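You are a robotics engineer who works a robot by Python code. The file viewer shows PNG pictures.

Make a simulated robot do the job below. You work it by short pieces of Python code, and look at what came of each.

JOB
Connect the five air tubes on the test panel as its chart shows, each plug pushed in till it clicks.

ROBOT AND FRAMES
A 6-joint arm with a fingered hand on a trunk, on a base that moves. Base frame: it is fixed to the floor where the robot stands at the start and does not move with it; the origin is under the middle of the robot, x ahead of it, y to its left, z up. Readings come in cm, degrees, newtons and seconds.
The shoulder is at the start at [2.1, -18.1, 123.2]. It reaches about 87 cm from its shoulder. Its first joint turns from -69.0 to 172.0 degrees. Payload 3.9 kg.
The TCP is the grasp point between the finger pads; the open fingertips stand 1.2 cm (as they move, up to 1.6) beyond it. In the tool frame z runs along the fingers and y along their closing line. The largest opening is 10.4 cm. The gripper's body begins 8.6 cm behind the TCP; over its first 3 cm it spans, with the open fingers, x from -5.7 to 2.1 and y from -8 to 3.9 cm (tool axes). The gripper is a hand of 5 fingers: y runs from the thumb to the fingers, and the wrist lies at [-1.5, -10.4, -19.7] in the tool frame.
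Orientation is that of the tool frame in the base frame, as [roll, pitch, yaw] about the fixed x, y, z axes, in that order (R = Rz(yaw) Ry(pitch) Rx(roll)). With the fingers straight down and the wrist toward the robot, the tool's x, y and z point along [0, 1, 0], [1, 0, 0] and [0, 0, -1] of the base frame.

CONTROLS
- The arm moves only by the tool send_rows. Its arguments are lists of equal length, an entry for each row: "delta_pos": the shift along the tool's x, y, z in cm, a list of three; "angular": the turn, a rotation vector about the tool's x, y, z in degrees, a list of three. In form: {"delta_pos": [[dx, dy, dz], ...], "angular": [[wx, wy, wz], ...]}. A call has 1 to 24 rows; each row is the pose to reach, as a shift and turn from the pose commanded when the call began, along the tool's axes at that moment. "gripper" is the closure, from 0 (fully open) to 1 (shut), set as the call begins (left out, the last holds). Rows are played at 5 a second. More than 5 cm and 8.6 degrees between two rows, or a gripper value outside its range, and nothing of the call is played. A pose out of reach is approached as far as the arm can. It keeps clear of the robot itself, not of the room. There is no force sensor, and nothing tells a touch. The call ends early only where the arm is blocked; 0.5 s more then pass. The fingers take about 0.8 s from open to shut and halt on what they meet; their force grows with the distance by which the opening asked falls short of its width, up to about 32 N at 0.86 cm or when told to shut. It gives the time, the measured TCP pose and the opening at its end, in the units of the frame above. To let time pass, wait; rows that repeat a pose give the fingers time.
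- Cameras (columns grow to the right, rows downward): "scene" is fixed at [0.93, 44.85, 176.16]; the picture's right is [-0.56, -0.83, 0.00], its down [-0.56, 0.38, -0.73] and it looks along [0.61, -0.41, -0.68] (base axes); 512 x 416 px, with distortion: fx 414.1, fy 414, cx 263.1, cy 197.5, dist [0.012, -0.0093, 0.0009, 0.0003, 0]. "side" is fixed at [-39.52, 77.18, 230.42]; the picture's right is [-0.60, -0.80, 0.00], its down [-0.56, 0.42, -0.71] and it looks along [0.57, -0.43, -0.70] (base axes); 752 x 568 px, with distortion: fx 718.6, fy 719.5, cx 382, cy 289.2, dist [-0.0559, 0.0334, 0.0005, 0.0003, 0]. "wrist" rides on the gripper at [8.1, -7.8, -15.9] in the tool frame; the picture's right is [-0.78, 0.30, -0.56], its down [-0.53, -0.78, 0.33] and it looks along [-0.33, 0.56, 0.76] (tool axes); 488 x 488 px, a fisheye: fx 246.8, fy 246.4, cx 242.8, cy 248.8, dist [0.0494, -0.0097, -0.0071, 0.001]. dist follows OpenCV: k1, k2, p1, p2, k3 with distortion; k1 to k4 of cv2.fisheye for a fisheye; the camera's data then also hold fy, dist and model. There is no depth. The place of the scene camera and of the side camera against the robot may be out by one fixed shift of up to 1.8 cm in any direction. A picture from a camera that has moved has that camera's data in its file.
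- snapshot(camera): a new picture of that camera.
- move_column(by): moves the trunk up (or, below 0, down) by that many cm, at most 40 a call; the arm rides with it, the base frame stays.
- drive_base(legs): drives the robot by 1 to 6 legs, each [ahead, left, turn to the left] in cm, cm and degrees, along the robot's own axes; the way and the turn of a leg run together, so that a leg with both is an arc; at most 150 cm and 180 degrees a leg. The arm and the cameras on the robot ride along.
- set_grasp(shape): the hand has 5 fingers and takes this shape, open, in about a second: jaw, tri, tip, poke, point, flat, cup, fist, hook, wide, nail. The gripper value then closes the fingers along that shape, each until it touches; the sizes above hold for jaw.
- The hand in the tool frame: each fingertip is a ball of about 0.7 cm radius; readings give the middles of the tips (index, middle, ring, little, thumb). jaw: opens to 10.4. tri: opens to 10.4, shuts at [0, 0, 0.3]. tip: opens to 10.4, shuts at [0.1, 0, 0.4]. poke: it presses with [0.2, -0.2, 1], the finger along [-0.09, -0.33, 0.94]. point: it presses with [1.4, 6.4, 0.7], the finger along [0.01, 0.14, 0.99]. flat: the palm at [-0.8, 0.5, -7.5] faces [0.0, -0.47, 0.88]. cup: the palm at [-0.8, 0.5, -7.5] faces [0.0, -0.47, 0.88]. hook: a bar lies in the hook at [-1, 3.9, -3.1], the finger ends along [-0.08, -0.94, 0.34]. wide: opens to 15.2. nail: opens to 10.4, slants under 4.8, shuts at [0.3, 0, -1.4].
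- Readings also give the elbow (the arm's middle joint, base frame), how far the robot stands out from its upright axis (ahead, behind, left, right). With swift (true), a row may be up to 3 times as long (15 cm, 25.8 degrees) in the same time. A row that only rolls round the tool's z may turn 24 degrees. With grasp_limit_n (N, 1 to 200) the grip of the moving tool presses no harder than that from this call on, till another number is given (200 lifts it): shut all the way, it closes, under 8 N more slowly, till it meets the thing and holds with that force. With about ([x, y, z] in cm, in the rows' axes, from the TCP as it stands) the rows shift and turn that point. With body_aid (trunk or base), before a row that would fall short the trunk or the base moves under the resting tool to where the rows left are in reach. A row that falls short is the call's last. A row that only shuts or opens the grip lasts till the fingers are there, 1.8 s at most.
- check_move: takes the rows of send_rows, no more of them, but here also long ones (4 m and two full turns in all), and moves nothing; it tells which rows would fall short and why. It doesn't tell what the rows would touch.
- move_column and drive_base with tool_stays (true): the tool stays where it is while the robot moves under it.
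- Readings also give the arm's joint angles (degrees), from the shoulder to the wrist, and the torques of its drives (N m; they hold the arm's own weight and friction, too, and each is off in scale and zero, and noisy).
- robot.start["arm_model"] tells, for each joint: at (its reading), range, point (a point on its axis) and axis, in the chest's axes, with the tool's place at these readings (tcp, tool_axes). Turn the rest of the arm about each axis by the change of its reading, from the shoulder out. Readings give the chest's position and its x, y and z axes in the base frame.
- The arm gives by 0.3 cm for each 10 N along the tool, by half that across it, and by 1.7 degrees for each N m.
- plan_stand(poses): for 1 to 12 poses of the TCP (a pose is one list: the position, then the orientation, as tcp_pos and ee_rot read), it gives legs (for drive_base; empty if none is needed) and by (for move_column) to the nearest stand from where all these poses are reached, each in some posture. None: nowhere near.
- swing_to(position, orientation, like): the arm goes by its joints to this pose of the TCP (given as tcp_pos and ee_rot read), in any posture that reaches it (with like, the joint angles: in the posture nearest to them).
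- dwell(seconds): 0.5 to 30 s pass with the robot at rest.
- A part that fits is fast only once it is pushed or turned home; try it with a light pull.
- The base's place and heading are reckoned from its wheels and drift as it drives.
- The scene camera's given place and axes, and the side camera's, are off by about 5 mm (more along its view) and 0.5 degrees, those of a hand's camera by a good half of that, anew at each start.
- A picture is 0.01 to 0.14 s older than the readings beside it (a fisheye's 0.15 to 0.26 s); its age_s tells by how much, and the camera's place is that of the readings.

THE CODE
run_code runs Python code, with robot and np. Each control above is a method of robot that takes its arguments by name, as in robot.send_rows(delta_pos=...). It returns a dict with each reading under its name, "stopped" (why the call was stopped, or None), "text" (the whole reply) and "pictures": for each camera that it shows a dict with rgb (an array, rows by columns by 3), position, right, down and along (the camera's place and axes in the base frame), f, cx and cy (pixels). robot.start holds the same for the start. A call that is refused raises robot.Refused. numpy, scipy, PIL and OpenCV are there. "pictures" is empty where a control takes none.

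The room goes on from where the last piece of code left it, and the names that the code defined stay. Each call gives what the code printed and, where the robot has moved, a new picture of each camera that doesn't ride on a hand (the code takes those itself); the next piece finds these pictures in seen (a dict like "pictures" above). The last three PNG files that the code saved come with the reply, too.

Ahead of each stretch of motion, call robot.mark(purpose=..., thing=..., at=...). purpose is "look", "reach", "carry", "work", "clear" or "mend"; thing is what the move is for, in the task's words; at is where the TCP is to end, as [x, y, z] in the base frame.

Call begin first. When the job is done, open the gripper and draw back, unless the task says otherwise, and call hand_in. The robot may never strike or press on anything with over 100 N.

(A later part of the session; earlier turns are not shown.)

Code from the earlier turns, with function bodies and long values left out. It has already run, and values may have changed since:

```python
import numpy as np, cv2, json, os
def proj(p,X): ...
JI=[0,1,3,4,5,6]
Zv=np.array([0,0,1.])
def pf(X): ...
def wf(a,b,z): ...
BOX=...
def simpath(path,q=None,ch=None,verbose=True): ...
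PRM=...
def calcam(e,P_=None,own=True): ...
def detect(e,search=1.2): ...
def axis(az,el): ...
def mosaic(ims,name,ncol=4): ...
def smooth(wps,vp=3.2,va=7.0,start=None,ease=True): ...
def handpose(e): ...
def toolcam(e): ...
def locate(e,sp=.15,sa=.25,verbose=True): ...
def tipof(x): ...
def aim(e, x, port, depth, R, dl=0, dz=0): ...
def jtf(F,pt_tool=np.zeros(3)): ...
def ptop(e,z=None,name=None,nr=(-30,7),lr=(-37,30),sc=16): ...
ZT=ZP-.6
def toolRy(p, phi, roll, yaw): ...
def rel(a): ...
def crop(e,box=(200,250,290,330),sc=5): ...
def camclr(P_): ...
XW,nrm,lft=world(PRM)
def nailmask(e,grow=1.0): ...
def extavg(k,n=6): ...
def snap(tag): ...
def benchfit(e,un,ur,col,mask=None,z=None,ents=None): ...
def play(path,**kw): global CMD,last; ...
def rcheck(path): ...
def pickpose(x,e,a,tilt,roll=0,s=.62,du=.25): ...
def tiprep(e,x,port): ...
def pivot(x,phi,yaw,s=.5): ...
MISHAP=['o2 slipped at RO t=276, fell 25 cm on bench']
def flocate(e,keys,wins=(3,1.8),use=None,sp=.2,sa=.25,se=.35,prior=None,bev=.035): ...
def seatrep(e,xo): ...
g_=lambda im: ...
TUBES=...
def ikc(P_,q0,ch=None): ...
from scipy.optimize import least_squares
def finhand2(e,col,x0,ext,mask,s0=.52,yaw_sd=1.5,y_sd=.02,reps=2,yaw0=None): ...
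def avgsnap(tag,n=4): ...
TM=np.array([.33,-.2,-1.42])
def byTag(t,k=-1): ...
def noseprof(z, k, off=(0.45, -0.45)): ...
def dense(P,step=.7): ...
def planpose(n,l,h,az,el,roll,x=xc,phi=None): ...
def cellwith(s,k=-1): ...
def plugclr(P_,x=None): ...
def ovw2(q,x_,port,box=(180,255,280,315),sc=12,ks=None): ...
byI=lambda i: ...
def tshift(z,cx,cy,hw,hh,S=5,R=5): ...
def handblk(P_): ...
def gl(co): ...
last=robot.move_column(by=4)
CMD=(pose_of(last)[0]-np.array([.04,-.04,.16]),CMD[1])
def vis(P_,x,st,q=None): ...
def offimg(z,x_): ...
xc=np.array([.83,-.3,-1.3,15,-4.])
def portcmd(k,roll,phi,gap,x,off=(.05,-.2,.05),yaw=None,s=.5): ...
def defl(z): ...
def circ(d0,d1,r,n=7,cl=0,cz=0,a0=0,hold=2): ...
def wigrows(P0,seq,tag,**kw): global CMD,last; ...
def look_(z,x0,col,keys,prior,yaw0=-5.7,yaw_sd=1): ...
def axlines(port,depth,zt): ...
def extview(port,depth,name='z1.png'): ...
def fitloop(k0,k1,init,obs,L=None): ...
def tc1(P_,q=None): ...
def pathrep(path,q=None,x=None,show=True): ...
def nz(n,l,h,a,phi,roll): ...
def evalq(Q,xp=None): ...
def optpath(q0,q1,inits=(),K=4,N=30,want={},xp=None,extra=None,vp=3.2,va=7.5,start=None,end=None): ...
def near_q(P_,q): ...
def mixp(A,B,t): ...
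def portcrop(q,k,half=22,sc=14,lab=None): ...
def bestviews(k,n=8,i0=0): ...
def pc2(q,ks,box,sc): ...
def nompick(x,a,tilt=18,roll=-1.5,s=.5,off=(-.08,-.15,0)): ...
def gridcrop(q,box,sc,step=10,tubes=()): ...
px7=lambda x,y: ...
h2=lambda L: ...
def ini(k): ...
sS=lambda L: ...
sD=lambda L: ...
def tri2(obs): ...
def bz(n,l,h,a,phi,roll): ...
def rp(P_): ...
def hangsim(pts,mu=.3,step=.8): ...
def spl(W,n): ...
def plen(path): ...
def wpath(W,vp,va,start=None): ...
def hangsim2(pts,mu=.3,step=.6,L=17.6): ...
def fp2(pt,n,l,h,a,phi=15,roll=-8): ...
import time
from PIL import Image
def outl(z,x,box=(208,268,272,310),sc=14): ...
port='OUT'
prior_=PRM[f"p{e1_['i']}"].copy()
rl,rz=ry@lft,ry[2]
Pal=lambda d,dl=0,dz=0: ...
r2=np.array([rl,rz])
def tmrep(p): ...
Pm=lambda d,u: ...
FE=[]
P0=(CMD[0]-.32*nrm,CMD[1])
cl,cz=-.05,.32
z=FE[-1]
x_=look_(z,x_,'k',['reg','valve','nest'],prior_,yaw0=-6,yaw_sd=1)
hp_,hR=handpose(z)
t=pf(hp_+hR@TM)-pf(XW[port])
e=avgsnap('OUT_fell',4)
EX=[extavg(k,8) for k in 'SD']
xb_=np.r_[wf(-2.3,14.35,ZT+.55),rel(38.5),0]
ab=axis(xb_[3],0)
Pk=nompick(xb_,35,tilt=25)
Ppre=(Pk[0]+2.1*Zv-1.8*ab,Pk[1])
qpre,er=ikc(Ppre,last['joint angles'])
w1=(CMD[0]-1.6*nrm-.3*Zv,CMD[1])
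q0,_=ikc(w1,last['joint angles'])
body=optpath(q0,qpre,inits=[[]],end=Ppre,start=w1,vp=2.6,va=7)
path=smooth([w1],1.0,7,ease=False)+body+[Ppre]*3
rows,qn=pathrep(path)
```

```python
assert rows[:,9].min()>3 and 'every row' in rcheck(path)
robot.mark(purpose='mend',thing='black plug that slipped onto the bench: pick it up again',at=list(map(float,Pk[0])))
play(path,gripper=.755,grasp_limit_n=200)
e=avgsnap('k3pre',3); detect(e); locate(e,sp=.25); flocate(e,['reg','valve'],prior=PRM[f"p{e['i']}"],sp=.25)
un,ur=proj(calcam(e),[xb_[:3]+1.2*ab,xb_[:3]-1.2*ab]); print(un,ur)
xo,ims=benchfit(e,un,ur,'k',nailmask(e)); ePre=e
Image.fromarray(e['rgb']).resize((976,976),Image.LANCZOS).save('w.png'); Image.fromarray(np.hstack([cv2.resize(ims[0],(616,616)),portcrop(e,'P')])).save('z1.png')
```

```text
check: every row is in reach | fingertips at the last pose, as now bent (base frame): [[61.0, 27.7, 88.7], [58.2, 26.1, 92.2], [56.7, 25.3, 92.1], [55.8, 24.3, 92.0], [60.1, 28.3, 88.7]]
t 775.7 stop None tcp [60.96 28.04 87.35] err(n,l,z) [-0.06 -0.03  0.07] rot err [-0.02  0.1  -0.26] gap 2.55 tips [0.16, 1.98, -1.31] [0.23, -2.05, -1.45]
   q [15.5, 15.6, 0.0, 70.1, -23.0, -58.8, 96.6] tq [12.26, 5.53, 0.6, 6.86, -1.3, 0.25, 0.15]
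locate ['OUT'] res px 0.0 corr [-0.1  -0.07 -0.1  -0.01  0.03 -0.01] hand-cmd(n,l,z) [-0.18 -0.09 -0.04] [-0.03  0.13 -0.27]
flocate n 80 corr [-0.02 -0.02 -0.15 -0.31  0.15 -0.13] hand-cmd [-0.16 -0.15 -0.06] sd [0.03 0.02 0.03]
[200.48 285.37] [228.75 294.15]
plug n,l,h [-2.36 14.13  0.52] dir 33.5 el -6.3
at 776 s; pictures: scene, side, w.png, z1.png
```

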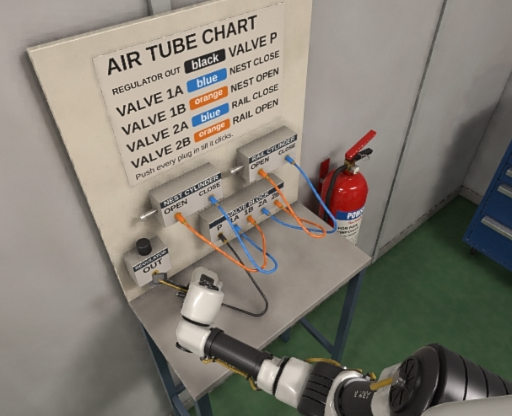

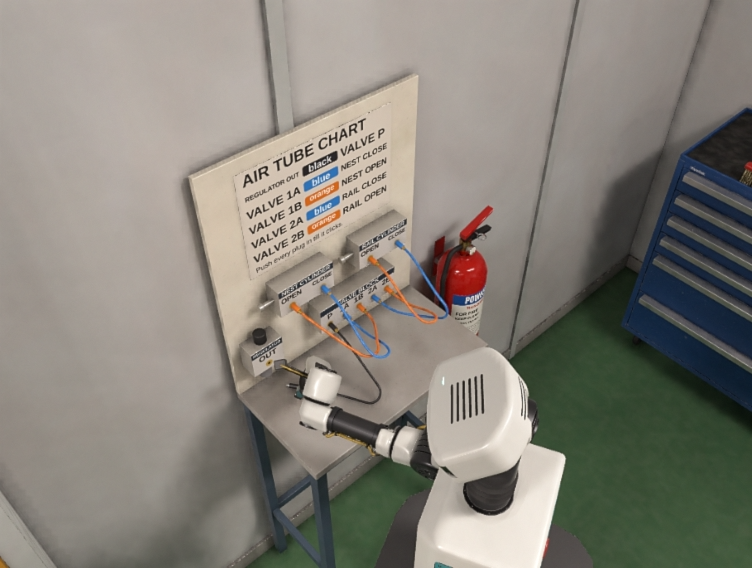

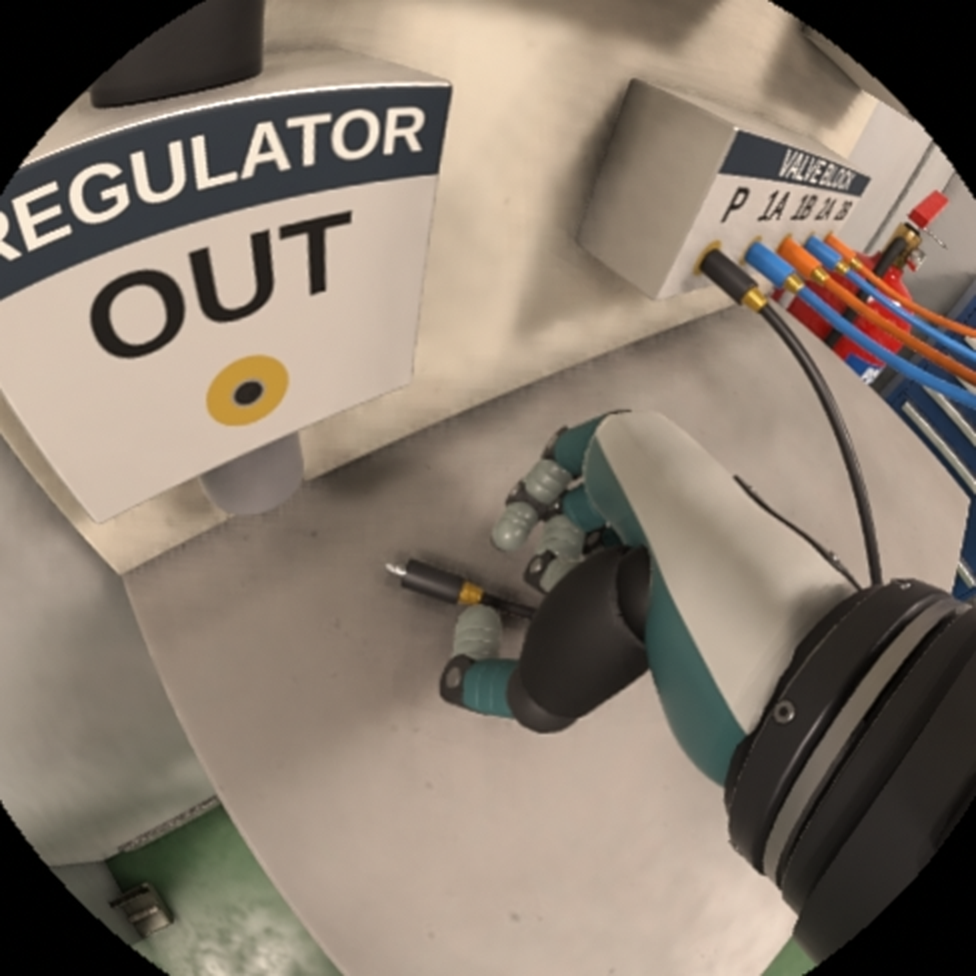

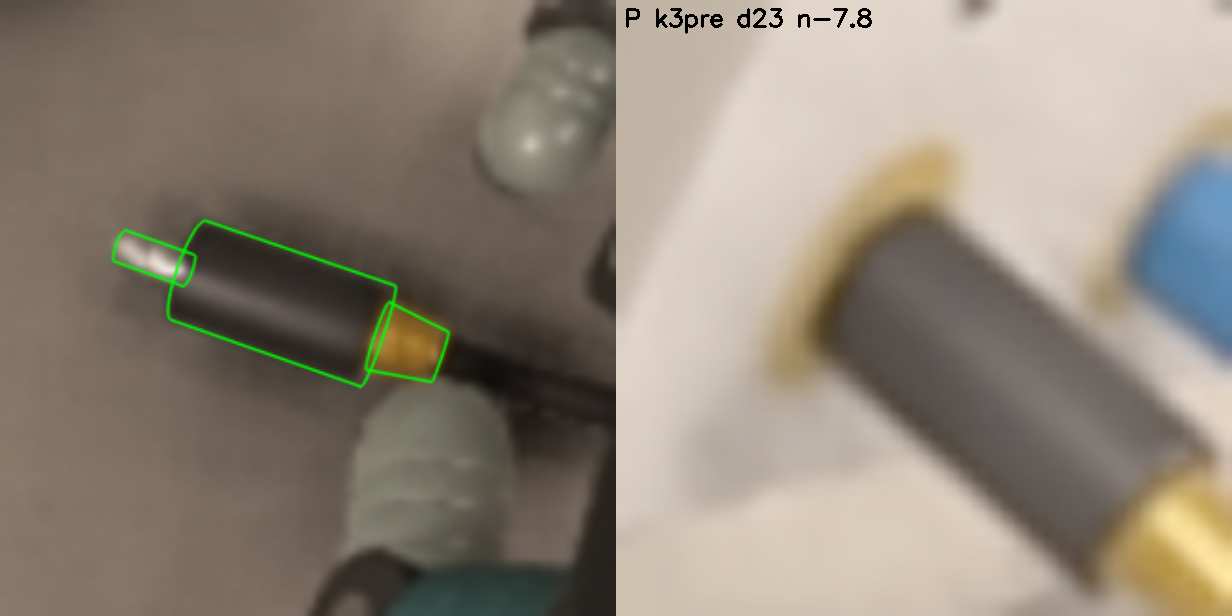

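```python
tq0=np.array(last['joint torques']); azp=36.5; a_=axis(rel(azp),0); xo_=xo.copy(); xo_[3]=rel(azp); xo_[4]=0
Ps_=pickpose(xo_,e,azp-3.5,25,roll=-1.5,s=.55,du=ZT+.46-xo[2]); L1=(Ps_[0]+.7*Zv-.25*a_,Ps_[1])
path=smooth([L1,Ps_],1.0,5,ease=False)+[Ps_]*2; simpath(path); print([handblk(p) for p in path]); print(pf(Ps_[0])-pf(CMD[0]))
assert np.linalg.norm(Ps_[0]-CMD[0])<4
play(path,gripper=.755)
e=avgsnap('k3seat',3); detect(e); locate(e,sp=.25); flocate(e,['reg','valve'],prior=PRM[f"p{e['i']}"],sp=.25)
un,ur=proj(calcam(e),[xo[:3]+1.2*a_,xo[:3]-1.2*a_]); x2,ims2=benchfit(e,un,ur,'k',mask=nailmask(e)); seatrep(e,x2); eS_=e
mosaic([g_(crop(z,(200,245,290,335),6)) for z in (byTag('k1seat'),byTag('k2seat'),e)],'z1.png')
for q in (ePre,e):
    q2=dict(q); q2['rings']={}; keep=PRM[f"p{q['i']}"].copy(); flocate(q2,['reg','valve'],prior=keep,sp=.25); cam=calcam(q2); u=np.array(q['rings']['OUT'][0])
    f=least_squares(lambda v:proj(cam,[XW['OUT']+v[0]*lft+v[1]*Zv])[0]-u,[0,0]); print('ring offset l,z',f.x.round(3)); PRM[f"p{q['i']}"]=keep
```

```text
q_end [ 20.  14.  60. -27. -54. 101.] err 0.00 armclr 7.4 handclr -0.2 smin 7.8 maxstep 4 margin 37
[(4.8, 'reg'), (4.4, 'reg'), (4.4, 'reg'), (4.4, 'reg'), (4.4, 'reg')]
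[ 1.27  1.   -2.1 ]
t 776.8 stop None tcp [61.89 29.17 85.38] err(n,l,z) [-0.29  0.    0.19] rot err [0.05 0.3  0.17] gap 2.55 tips [0.16, 1.98, -1.31] [0.28, -1.9, -1.45]
   q [19.5, 13.8, 0.0, 61.1, -26.6, -54.6, 100.4] tq [11.05, 4.33, 1.0, 5.87, -0.79, -0.01, -0.03]
locate ['OUT'] res px 0.0 corr [ 0.03 -0.09  0.07 -0.01 -0.01 -0.01] hand-cmd(n,l,z) [-0.26 -0.09  0.26] [0.04 0.29 0.16]
flocate n 56 corr [-0.02 -0.1   0.12 -0.    0.06  0.21] hand-cmd [-0.31 -0.08  0.31] sd [0.04 0.02 0.05]
plug n,l,h [-2.45 14.19  0.52] dir 31.9 el -7.2
tips h [0.67 0.77] F 2.3 plug ahead 0.63 left 0.12 up -0.20 yaw diff 1.9
flocate n 80 corr [-0.06 -0.14 -0.16 -0.29  0.18  0.09] hand-cmd [-0.18 -0.24 -0.07] sd [0.05 0.03 0.03]
ring offset l,z [-0.09 -0.06]
flocate n 62 corr [ 0.08 -0.17 -0.   -0.28  0.07  0.07] hand-cmd [-0.24 -0.26  0.22] sd [0.06 0.04 0.07]
ring offset l,z [-0.1  -0.04]
at 777 s; pictures: scene, side, z1.png
```

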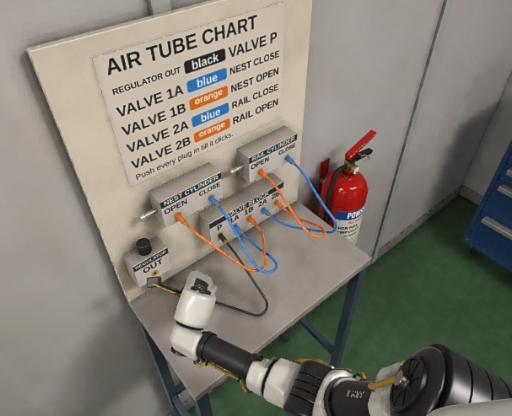

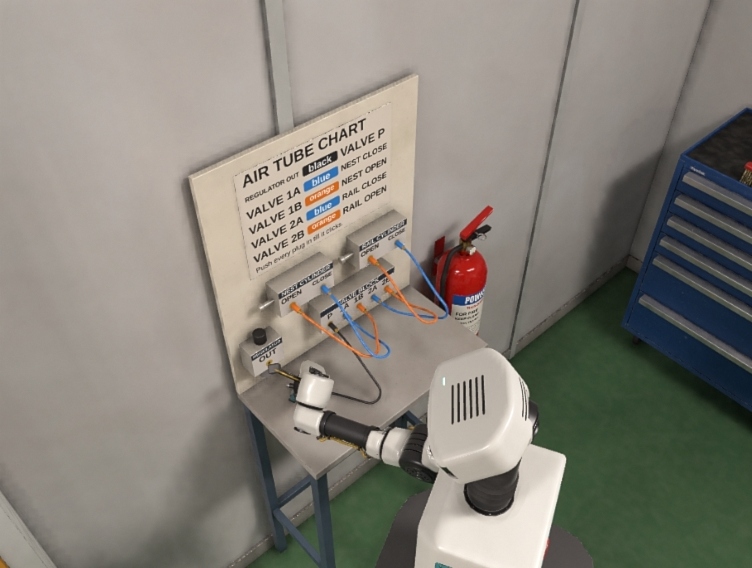

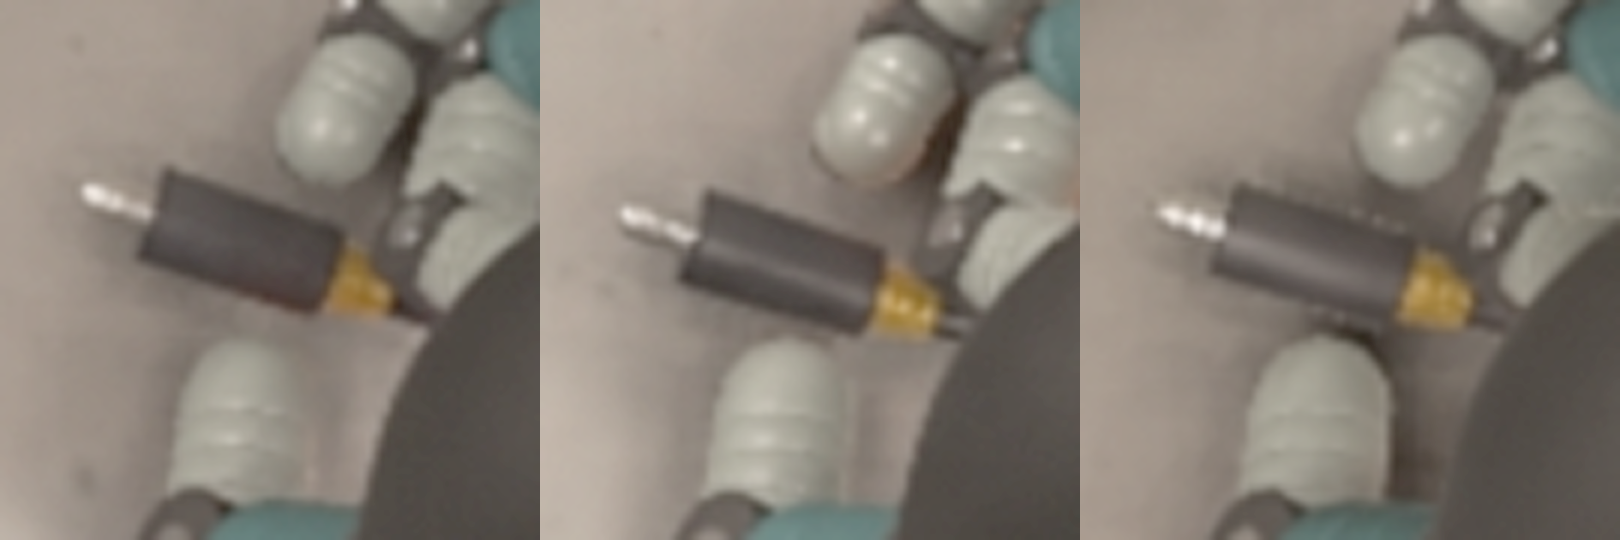

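```python
Pc=(Ps_[0]-.15*Zv+.02*a_,Ps_[1])
play([Pc]*8,gripper=1.0,grasp_limit_n=5)
e=avgsnap('k3close',3); xg=finhand2(e,'k',pivot(xc,24,-4),[],nailmask(e),yaw_sd=4,yaw0=-4,reps=3); print(offimg(e,xg))
mosaic([g_(crop(z,(200,245,290,335),6)) for z in (byTag('k1close'),byTag('k2close'),e)],'z1.png')
port='OUT'; ROLL=12; xck=xg.copy()
PE=portcmd(port,ROLL,29,.95,xck,off=(-.15,-.08,-.3),yaw=-6.5); qE,er=ikc(PE,[34,7,0,64,-28,-92,127])
w0=(Pc[0]+1.0*Zv-.25*a_,Pc[1]); q0,_=ikc(w0,last['joint angles'])
body=optpath(q0,qE,inits=[[]],end=PE,xp=xck,start=w0,vp=2.4,va=6.0,want={'tubeH':2.0})
carry=smooth([w0],1.0,7,start=Pc,ease=False)+body+[PE]*2
rows,qn=pathrep(carry); print([plugclr(p,xck)[0] for p in carry])
```

```text
t 778.9 stop None tcp [62.14 29.27 85.31] err(n,l,z) [-0.04  0.07  0.27] rot err [ 0.11 -0.05  0.09] gap 0.82 tips [0.4, 0.74, -1.37] [0.37, -1.59, -1.63]
   q [19.6, 13.8, 0.0, 60.6, -26.8, -54.0, 100.8] tq [10.22, 4.75, 0.95, 4.41, -0.86, -0.17, 0.01]
k3close C [ 0.84 -0.56 -1.37] phi 10.6 yaw -8.8 (prior -4.0) s 0.49 off 0.04 rms 1.69 tip [ 2.88 -0.89 -0.99]
(0.1, array([-2.2,  2.2]), array([-1. ,  1.4]), 0.68, 0.87)
cost 1.5 {'tubeH': 7.3, 'tubeA': 5.4, 'blk': 0.6, 'cam': 4.6, 'bench': 0.6, 'arm': 8.2, 'smin': 8.0, 'marg': 23.9, 'self': 13.1, 'body': 4.9}
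q_end [ 34.   7.  64. -29. -91. 129.] err 0.00 armclr 7.7 handclr 0.2 smin 7.9 maxstep 5 margin 24
[-2.8 14.   0.8] [37.7 10.3 -2.2] smin 7.9 (5.6, 'o2', 'arm10') (4.3, 'reg') cam 4.8 self 13
[-2.9 14.   1.3] [37.7 10.3 -2.2] smin 8.0 (5.4, 'o2', 'arm10') (4.3, 'reg') cam 5.0 self 13
[-2.9 14.1  1.6] [36.4 10.5 -1.8] smin 8.2 (5.6, 'o2', 'arm10') (4.2, 'reg') cam 4.9 self 13
[-3.1 14.5  2.5] [32.7 11.1 -0.8] smin 8.5 (6.2, 'o2', 'arm10') (4.0, 'reg') cam 4.9 self 13
[-3.4 15.1  3.7] [27.3 11.8  0.8] smin 9.0 (7.1, 'o2', 'arm10') (4.1, 'reg') cam 4.7 self 14
[-3.6 15.7  5. ] [21.9 12.4  2.4] smin 9.3 (7.9, 'o2', 3) (4.3, 'reg') cam 4.7 self 14
[-3.9 16.3  6.3] [16.4 12.9  4.1] smin 9.6 (8.0, 'o2', 3) (4.2, 'reg') cam 5.2 self 14
[-4.1 16.9  7.6] [10.9 13.2  5.9] smin 9.8 (8.0, 'o2', 5) (3.8, 'reg') cam 6.0 self 14
[-4.1 17.4  8.9] [ 5.4 13.4  7.7] smin 9.8 (7.7, 'o2', 5) (3.6, 'reg') cam 6.0 self 15
[-3.8 18.  10.2] [-0.1 13.4  9.5] smin 9.7 (7.5, 'o2', 5) (3.0, 'reg') cam 5.4 self 15
[-3.5 18.4 11.1] [-3.9 13.3 10.9] smin 9.5 (7.4, 'o2', 5) (2.3, 'reg') cam 5.1 self 15
[-3.3 18.5 11.5] [-5.3 13.2 11.3] smin 9.4 (7.4, 'o2', 5) (2.1, 'reg') cam 5.0 self 15
[-3.3 18.5 11.5] [-5.3 13.2 11.3] smin 9.4 (7.4, 'o2', 5) (2.1, 'reg') cam 5.0 self 15
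[-3.3 18.5 11.5] [-5.3 13.2 11.3] smin 9.4 (7.4, 'o2', 5) (2.1, 'reg') cam 5.0 self 15
[3.0, 2.7, 2.4, 1.9, 1.7, 1.8, 1.9, 1.8, 1.5, 1.2, 0.8, 0.6, 0.6, 0.6]
at 779 s; pictures: scene, side, z1.png
```

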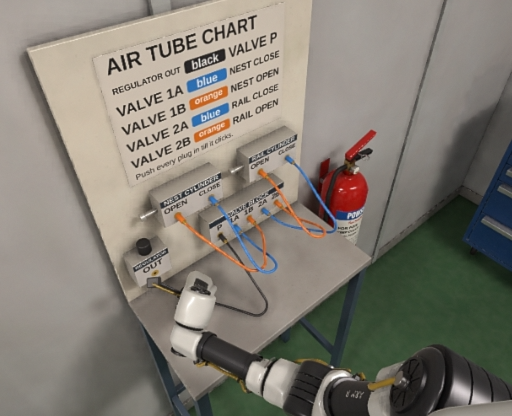

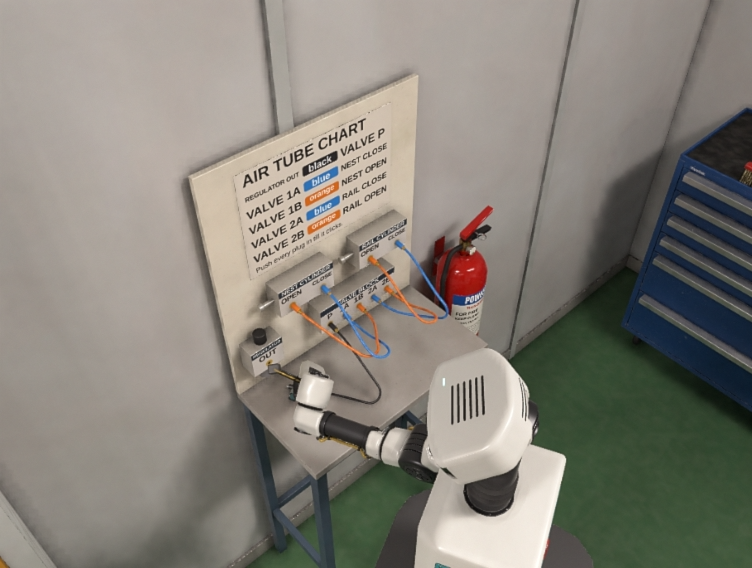

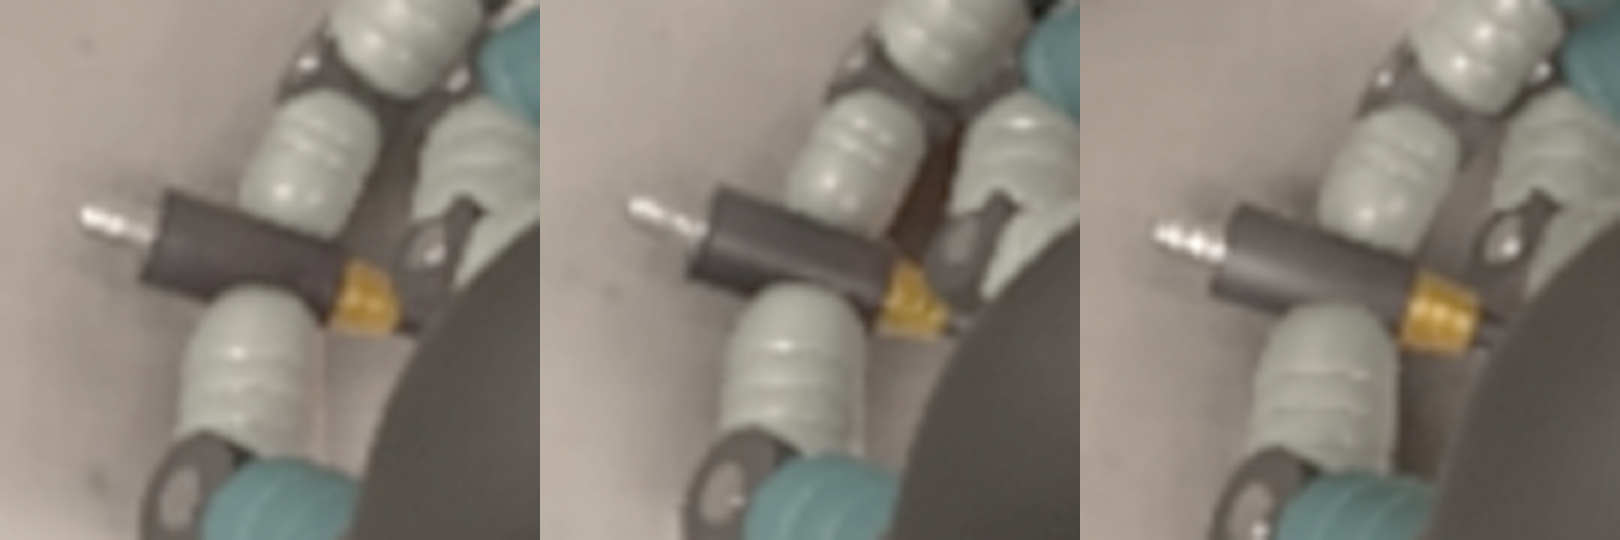

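```python
xck=finhand2(e,'k',pivot(xg,24,-3),[],nailmask(e),yaw_sd=.02,yaw0=-2.7,reps=2)
PE=portcmd(port,ROLL,29,.95,xck,off=(-.15,-.08,-.3),yaw=-6); qE,er=ikc(PE,qE)
body=optpath(q0,qE,inits=[[]],end=PE,xp=xck,start=w0,vp=2.4,va=6.0,want={'tubeH':2.0})
carry=smooth([w0],1.0,7,start=Pc,ease=False)+body+[PE]*2
rows,qn=simpath(carry); pcl=[plugclr(p,xck)[0] for p in carry]; print(pcl)
assert rows[:,9].min()>3 and min(pcl)>.4 and 'every row' in rcheck(carry)
robot.mark(purpose='carry',thing='other plug of the black tube to REGULATOR OUT',at=list(map(float,PE[0])))
play(carry,gripper=1.0,grasp_limit_n=10)
e=snap('OUT2a'); time.sleep(.5); e2=snap('OUT2b')
for q in (e,e2): q['rings']={}; flocate(q,['reg','valve','nest'],prior=prior_,sp=.25)
bx=(192,264,266,312); m_=nailmask(e2); rs_=[]
for y0 in (-9,-6,-3):
    rs_.append(finhand2(e2,'k',pivot(xck,18,y0),[],m_,yaw_sd=.03,yaw0=y0,reps=3,y_sd=.01)); tiprep(e2,rs_[-1],port)
mosaic([g_(g_(crop(q,bx,12))) for q in (e,e2)]+[outl(e2,x,box=bx,sc=12) for x in rs_]+[ovw2(e2,rs_[1],port,box=bx,sc=12)],'z1.png',ncol=2)
```

```text
k3close C [ 0.8  -0.5  -1.22] phi 24.6 yaw -2.7 (prior -2.7) s 0.50 off 0.08 rms 1.63 tip [ 2.71 -0.6  -0.35]
cost 1.5 {'tubeH': 7.3, 'tubeA': 5.4, 'blk': 0.4, 'cam': 4.7, 'bench': 0.6, 'arm': 8.2, 'smin': 8.0, 'marg': 24.0, 'self': 13.1, 'body': 4.8}
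q_end [ 33.   7.  65. -29. -91. 129.] err 0.00 armclr 7.7 handclr 0.2 smin 7.9 maxstep 5 margin 24
[3.5, 3.1, 2.8, 2.1, 1.6, 1.7, 1.9, 2.0, 1.5, 1.1, 0.7, 0.5, 0.5, 0.5]
check: every row is in reach | fingertips at the last pose, as now bent (base frame): [[60.7, 32.6, 97.4], [57.7, 33.1, 100.6], [55.9, 33.3, 100.5], [54.7, 33.4, 100.5], [60.6, 34.8, 98.1]]
t 781.8 stop None tcp [60.91 33.59 96.09] err(n,l,z) [-0.15 -0.05 -0.11] rot err [ 0.02 -0.25 -0.13] gap 0.7 tips [0.35, 0.66, -1.27] [0.28, -1.57, -1.56]
   q [32.9, 6.6, 0.0, 66.4, -29.4, -91.7, 128.5] tq [16.53, 2.08, 0.88, 6.83, -1.39, -0.01, 0.11]
flocate n 91 corr [-0.08  0.13  0.13 -0.22 -0.04  0.5 ] hand-cmd [-0.17  0.01  0.04] sd [0.03 0.03 0.03]
flocate n 96 corr [-0.08  0.05  0.16 -0.16  0.13  0.15] hand-cmd [-0.26 -0.04  0.06] sd [0.03 0.03 0.03]
OUT2b C [ 0.93 -0.62 -1.36] phi 3.6 yaw -9.0 (prior -9.0) s 0.64 off 0.01 rms 2.82 tip [ 3.   -0.95 -1.23]
tip-port [-1.21  0.03  1.5 ] dir left -1.5 up 24.7 deg
OUT2b C [ 0.97 -0.59 -1.29] phi 11.0 yaw -6.0 (prior -6.0) s 0.68 off -0.00 rms 2.88 tip [ 3.02 -0.81 -0.89]
tip-port [-1.05 -0.06  1.18] dir left -3.3 up 17.5 deg
OUT2b C [ 0.95 -0.55 -1.21] phi 17.8 yaw -3.0 (prior -3.0) s 0.67 off 0.00 rms 2.95 tip [ 2.95 -0.66 -0.56]
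tip-port [-0.97 -0.15  0.84] dir left -5.1 up 10.4 deg
at 782 s; pictures: scene, side, z1.png
```

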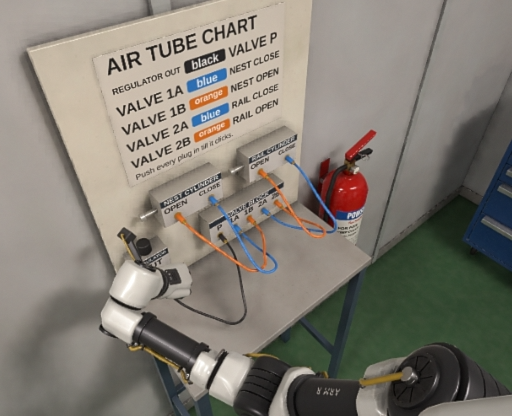

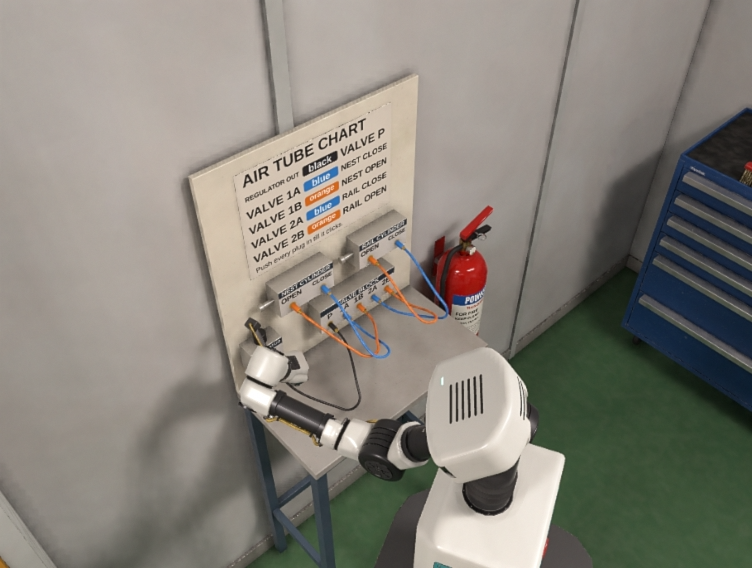

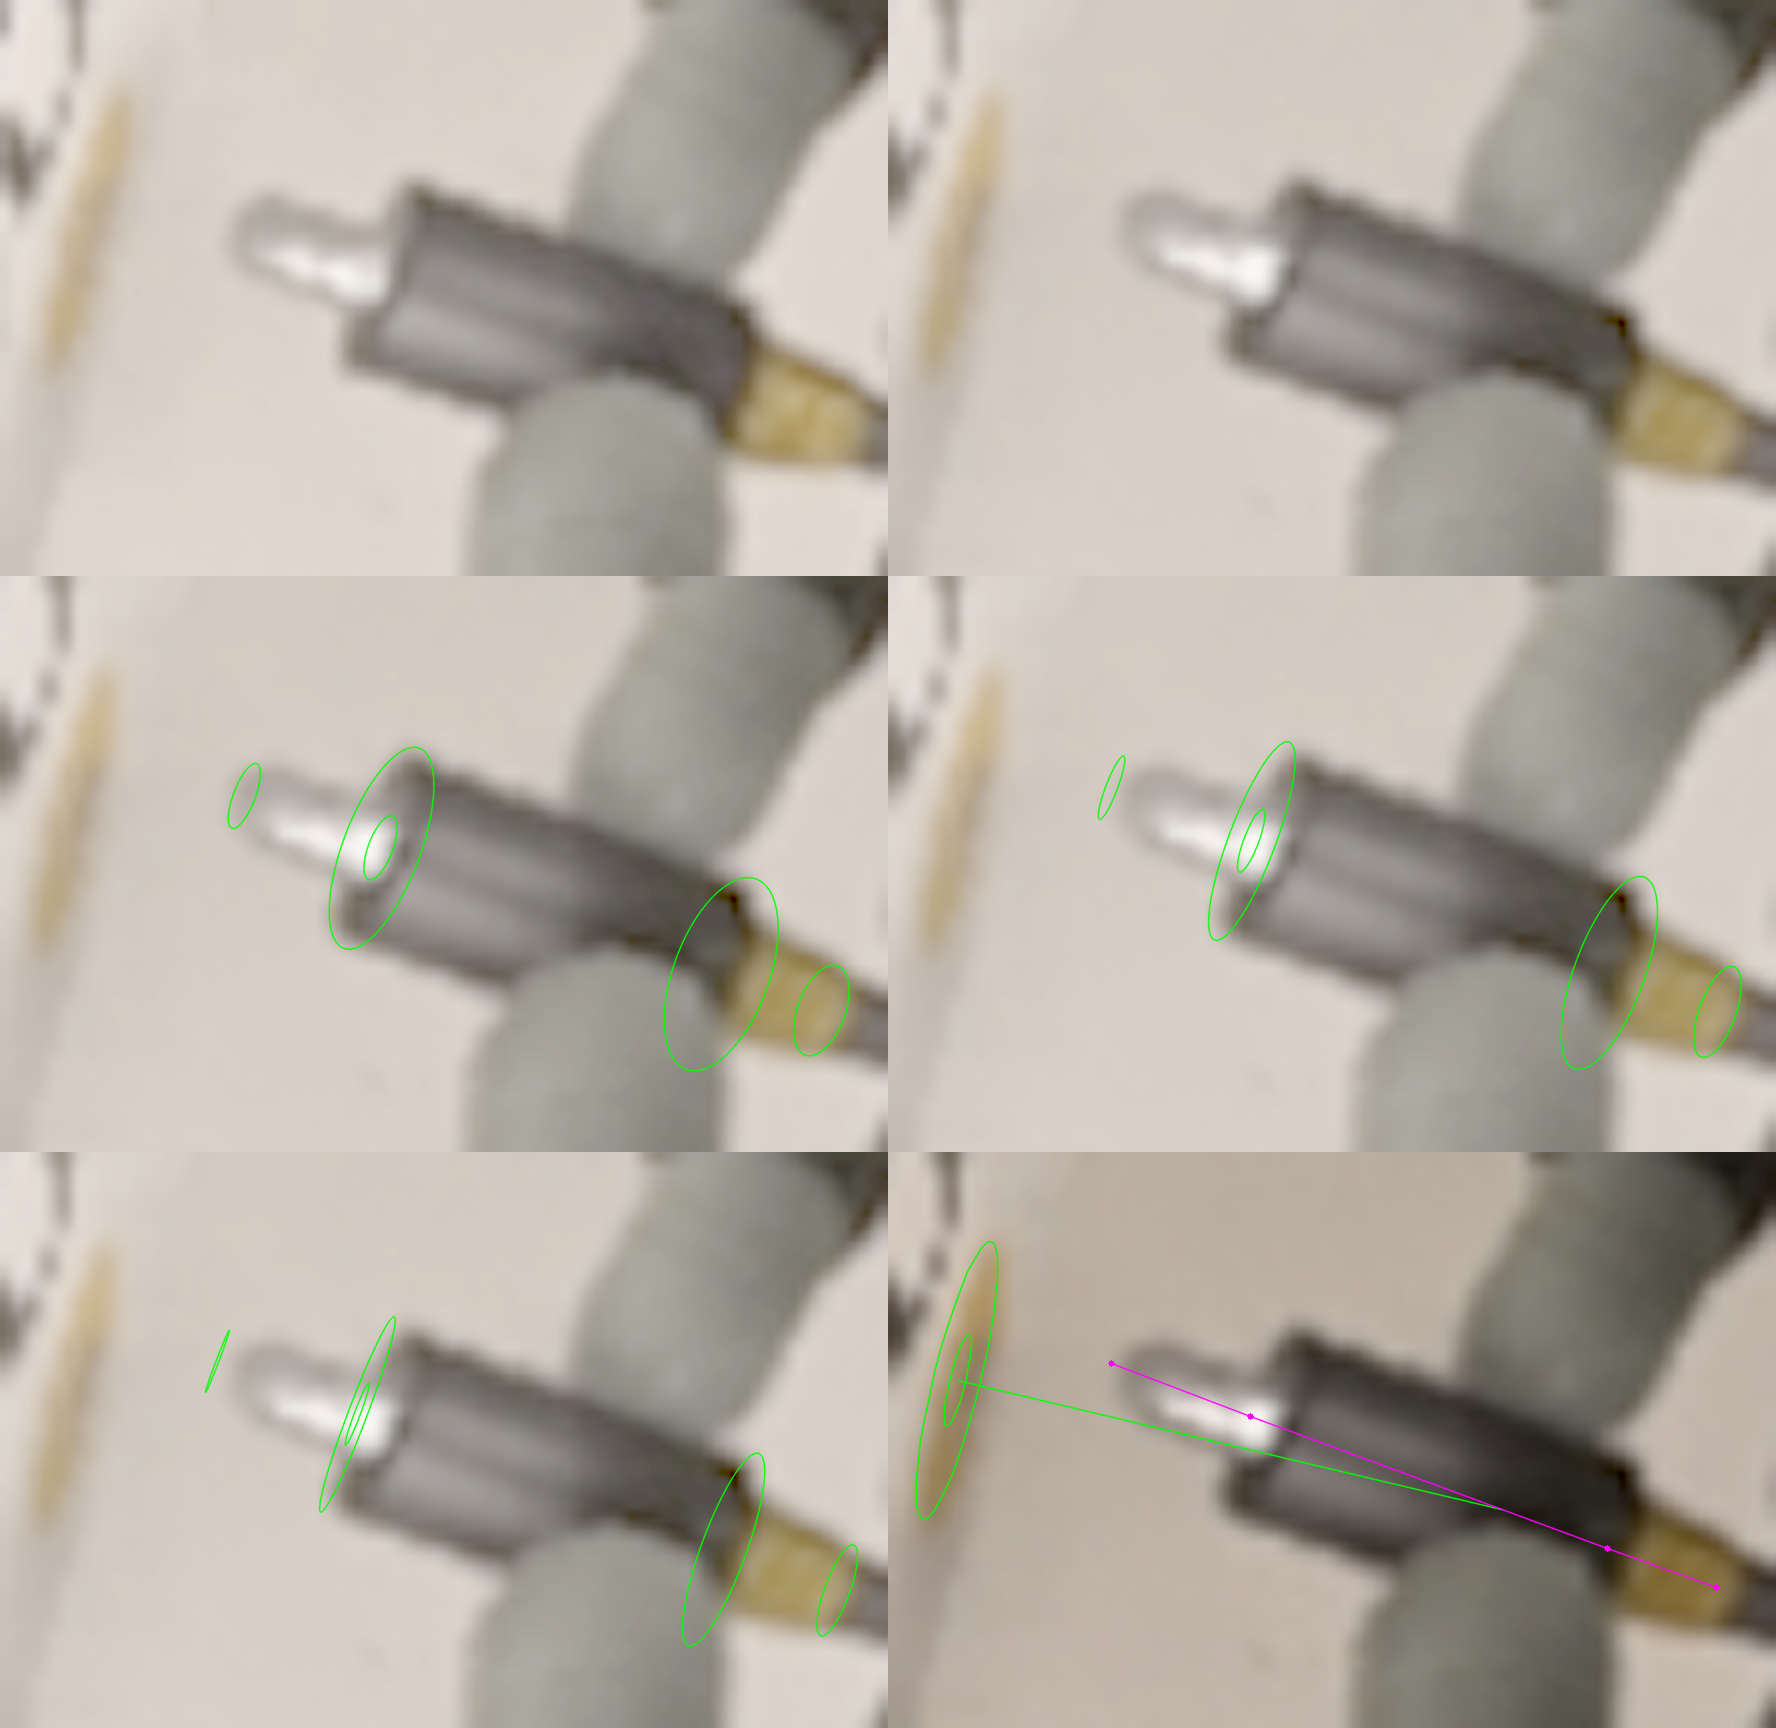

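```python
prior2=PRM[f"p{e2['i']}"].copy(); YW=-8.2
za=snap('OUT2c'); za['rings']={}; PRM[f"p{za['i']}"]=prior2
xa_=finhand2(za,'k',pivot(rs_[0],10,YW),[],m_,yaw_sd=.03,yaw0=YW,reps=3,y_sd=.01); time.sleep(.15)
z=snap('OUT2d'); z['rings']={}; PRM[f"p{z['i']}"]=prior2
x_=finhand2(z,'k',xa_,[],m_,yaw_sd=.03,yaw0=YW,reps=1,y_sd=.01); e1_=z
steady=abs(x_[3]-xa_[3])<1.5 and abs(x_[4]-YW)<.5 and -4<x_[3]<34
xh=(x_+xa_)/2; rt=(tipof(xh)-toolcam(z)['position']); rt/=np.linalg.norm(rt); xh[:3]+=.22*rt
R0=CMD[1]; Pm=lambda d,u:aim(e1_,xh,port,d,R0,dl=u*rl,dz=u*rz)
xal=pivot(xh,30,-7,s=.6); Pal=lambda d,dl=0,dz=0:aim(e1_,xal,port,d,toolRy(nrm,30,ROLL,-7),dl=dl,dz=dz)
A=Pm(.2,-.12); B=Pal(.36,-.05*rl,-.05*rz); hp_,hR=handpose(z); hc=hp_-z['cmd'][0]
p1=[Pm(-.7,0),Pm(-.3,.09),Pm(-.02,.09),Pm(.15,.08),Pm(.18,0),A,mixp(A,B,.3),mixp(A,B,.6),mixp(A,B,.85),B,B,B]
if steady:
    robot.mark(purpose='work',thing='black plug into port REGULATOR OUT till it clicks',at=list(map(float,Pal(.9)[0])))
    TQ0=z['tq'].copy(); p0=pf(z['tcp']); FE=[]
    play(p1); z=snap('OUT2_t1'); z['rings']={}; FE.append(z); print([tmrep(p) for p in p1[1::2]]); print((z['tq']-TQ0)[JI].round(2),jtf(-nrm).round(2),z['tips'][[0,4]])
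    x_=look_(z,xal,'k',['reg','valve','nest'],prior2,yaw0=-7,yaw_sd=.5)
print('steady',steady)
Image.fromarray(np.vstack([g_(g_(crop(e1_,(195,262,275,312),12))),ovw2(z,x_,port,box=(195,262,275,312),sc=12),g_(g_(crop(z,(195,262,275,312),12)))])).save('z1.png')
```

```text
OUT2c C [ 0.93 -0.61 -1.28] phi 9.4 yaw -8.2 (prior -8.2) s 0.64 off 0.03 rms 2.90 tip [ 2.98 -0.91 -0.94]
OUT2d C [ 0.93 -0.61 -1.27] phi 9.7 yaw -8.2 (prior -8.2) s 0.64 off 0.04 rms 2.97 tip [ 2.97 -0.91 -0.92]
t 787.4 stop None tcp [62.02 33.67 95.99] err(n,l,z) [-0.32 -0.04 -0.16] rot err [0.03 0.32 0.25] gap 0.47 tips [0.37, 0.81, -1.3] [0.32, -1.46, -1.49]
   q [35.3, 6.9, 0.0, 61.7, -29.4, -89.8, 130.2] tq [19.1, 3.19, 0.83, 7.54, -1.77, 1.15, 0.22]
['n -2.93 along 0.84 across -0.03', 'n -2.48 along 0.83 across -0.03', 'n -2.43 along 0.63 across -0.03', 'n -2.43 along 0.16 across -0.20', 'n -2.44 along -0.15 across -0.31', 'n -2.44 along -0.15 across -0.31']
[ 2.57  1.11  0.71 -0.38  1.16  0.11] [-0.35 -0.17 -0.13  0.04 -0.19 -0.02] [[ 0.37  0.81 -1.3 ]
 [ 0.32 -1.46 -1.49]]
flocate n 96 corr [-0.1   0.14  0.21 -0.07  0.04 -0.01] hand-cmd [-0.42  0.1   0.06] sd [0.03 0.03 0.03]
OUT2_t1 C [ 0.57 -0.43 -1.21] phi 8.5 yaw -7.0 (prior -7.0) s 0.26 off 0.15 rms 2.91 tip [ 2.63 -0.68 -0.9 ]
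tip-port [-0.29 -0.06  0.94] dir left -3.6 up 20.2 deg
steady True
at 787 s; pictures: scene, side, z1.png
```

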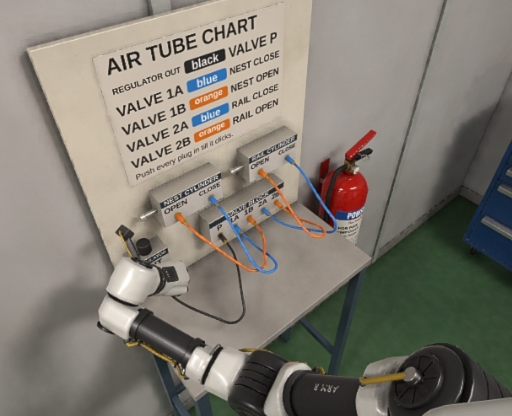

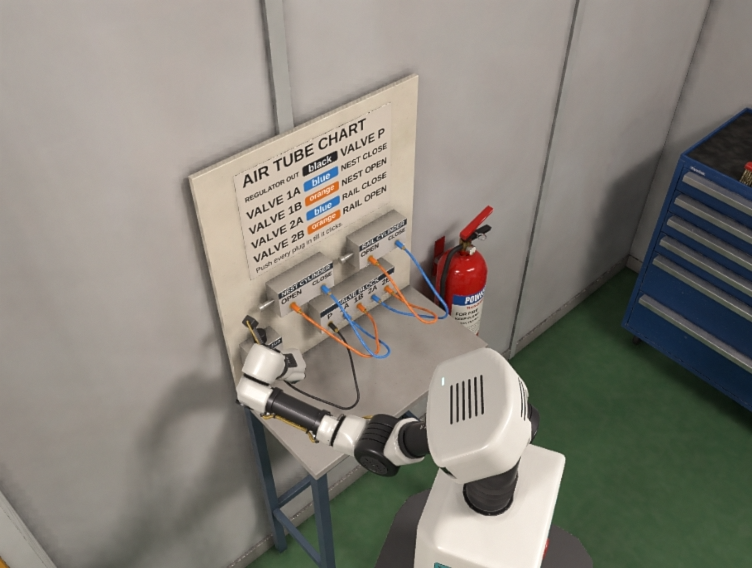

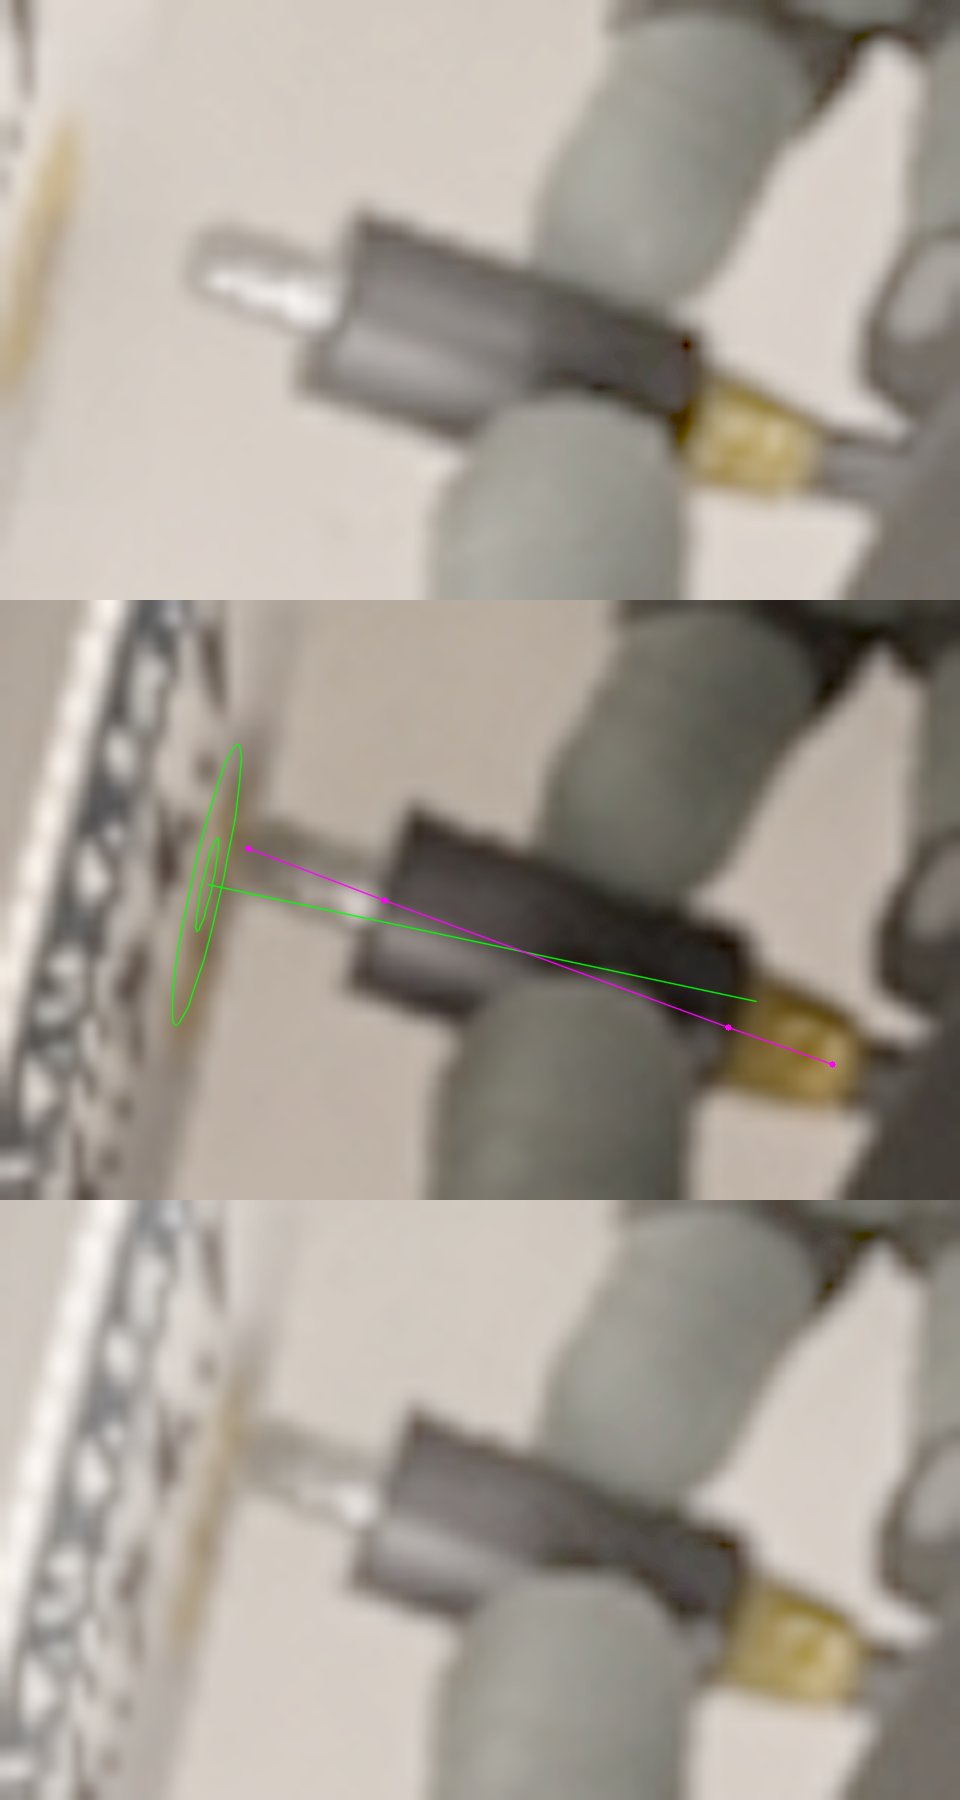

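```python
acr=np.array([-r2[1],r2[0]]); V2=lambda al,ac:(al*r2[0]+ac*acr[0])*lft+(al*r2[1]+ac*acr[1])*Zv
def state(q,x):
    hp_,hR=handpose(q); t=pf(hp_+hR@(q['tips'][0]+q['tips'][4])/2)-pf(XW[port]); p=pf(hp_+hR@tipof(x))-pf(XW[port])
    o=np.array([t[0],t[1:]@r2,t[1:]@acr,p[0],p[1:]@r2,p[1:]@acr]); print(q['tag'],'pinch n %.2f along %.2f across %.2f | tip n %.2f along %.2f across %.2f'%tuple(o)); return o
state(byTag('OUT_t1'),byTag('OUT_t1')['x']); s0=state(z,x_); assert -.35<s0[1]<0
prior3=PRM[f"p{z['i']}"].copy(); Pb=CMD; al=-.6-s0[1]
p2=[(Pb[0]-.3*nrm,Pb[1]),(Pb[0]-.38*nrm+V2(al*.3,.1),Pb[1])]+[(Pb[0]-.38*nrm+V2(al,.27),Pb[1])]*3
robot.mark(purpose='mend',thing='black plug: set its pin into the mouth of REGULATOR OUT',at=list(map(float,p2[-1][0]+.5*nrm)))
play(p2); zh=snap('OUT2_h'); zh['rings']={}; flocate(zh,['reg','valve','nest'],prior=prior3,sp=.25)
xq=finhand2(zh,'k',pivot(x_,22,-3,s=.3),[],nailmask(zh),yaw_sd=.03,yaw0=-3,reps=2,y_sd=.01); s1=state(zh,xq)
dac=float(np.clip(.02-s1[5],-.3,.3)); dal=float(np.clip(-.6-s1[1],-.15,.15)); dn=float(np.clip(.27-s1[3],.35,.65)); Ph=CMD; print(dac,dal,dn)
p3=[(Ph[0]+V2(dal,dac)+u*nrm,Ph[1]) for u in (.03,dn*.45,dn*.8,dn,dn,dn)]
play(p3,gripper=1.0,grasp_limit_n=13); z=snap('OUT2_t2'); z['rings']={}; FE.append(z); print((z['tq']-TQ0)[JI].round(2),z['tips'][[0,4]])
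x_=look_(z,xq,'k',['reg','valve','nest'],prior3,yaw0=-4,yaw_sd=.5); state(z,x_)
Image.fromarray(np.vstack([g_(g_(crop(zh,(195,262,275,312),12))),ovw2(z,x_,port,box=(195,262,275,312),sc=12),g_(g_(crop(z,(195,262,275,312),12)))])).save('z1.png')
```

```text
OUT_t1 pinch n -2.60 along -0.35 across -0.06 | tip n 0.07 along -0.20 across 0.08
OUT2_t1 pinch n -2.55 along -0.23 across -0.06 | tip n -0.29 along -0.90 across -0.28
t 788.5 stop None tcp [61.9  34.05 96.38] err(n,l,z) [-0.02  0.   -0.06] rot err [0.11 0.31 0.1 ] gap 0.72 tips [0.37, 0.81, -1.3] [0.37, -1.6, -1.51]
   q [35.0, 6.5, 0.0, 62.9, -29.8, -90.6, 129.9] tq [16.76, 3.08, 1.07, 6.81, -1.27, 0.05, 0.08]
flocate n 93 corr [-0.23  0.09  0.14 -0.15 -0.02  0.15] hand-cmd [-0.22  0.07  0.09] sd [0.03 0.03 0.03]
OUT2_h C [ 0.59 -0.49 -1.01] phi 21.9 yaw -3.0 (prior -3.0) s 0.35 off 0.28 rms 3.58 tip [ 2.53 -0.6  -0.23]
OUT2_h pinch n -2.71 along -0.67 across 0.23 | tip n -0.24 along -0.68 across 0.13
-0.10827152533410699 0.06521114526108862 0.5099433629495891
t 790.4 stop None tcp [62.3  33.91 96.5 ] err(n,l,z) [-0.15 -0.06  0.09] rot err [0.08 0.02 0.4 ] gap 0.48 tips [0.32, 0.82, -1.25] [0.29, -1.44, -1.49]
   q [35.8, 6.7, 0.0, 61.4, -29.6, -89.8, 130.1] tq [16.04, 4.09, 0.9, 5.98, -1.6, 0.07, 0.19]
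[-0.49  2.01 -0.85 -0.21  0.08  0.08] [[ 0.32  0.82 -1.25]
 [ 0.29 -1.44 -1.49]]
flocate n 89 corr [-0.09  0.08 -0.09 -0.12  0.2  -0.1 ] hand-cmd [-0.3   0.    0.01] sd [0.03 0.04 0.03]
OUT2_t2 C [ 0.5  -0.39 -1.02] phi 26.6 yaw -4.0 (prior -4.0) s 0.33 off 0.23 rms 3.34 tip [ 2.37 -0.53 -0.08]
tip-port [0.11 0.09 0.3 ] dir left -3.3 up 2.6 deg
OUT2_t2 pinch n -2.33 along -0.42 across 0.03 | tip n 0.11 along -0.31 across 0.01
at 790 s; pictures: scene, side, z1.png
```

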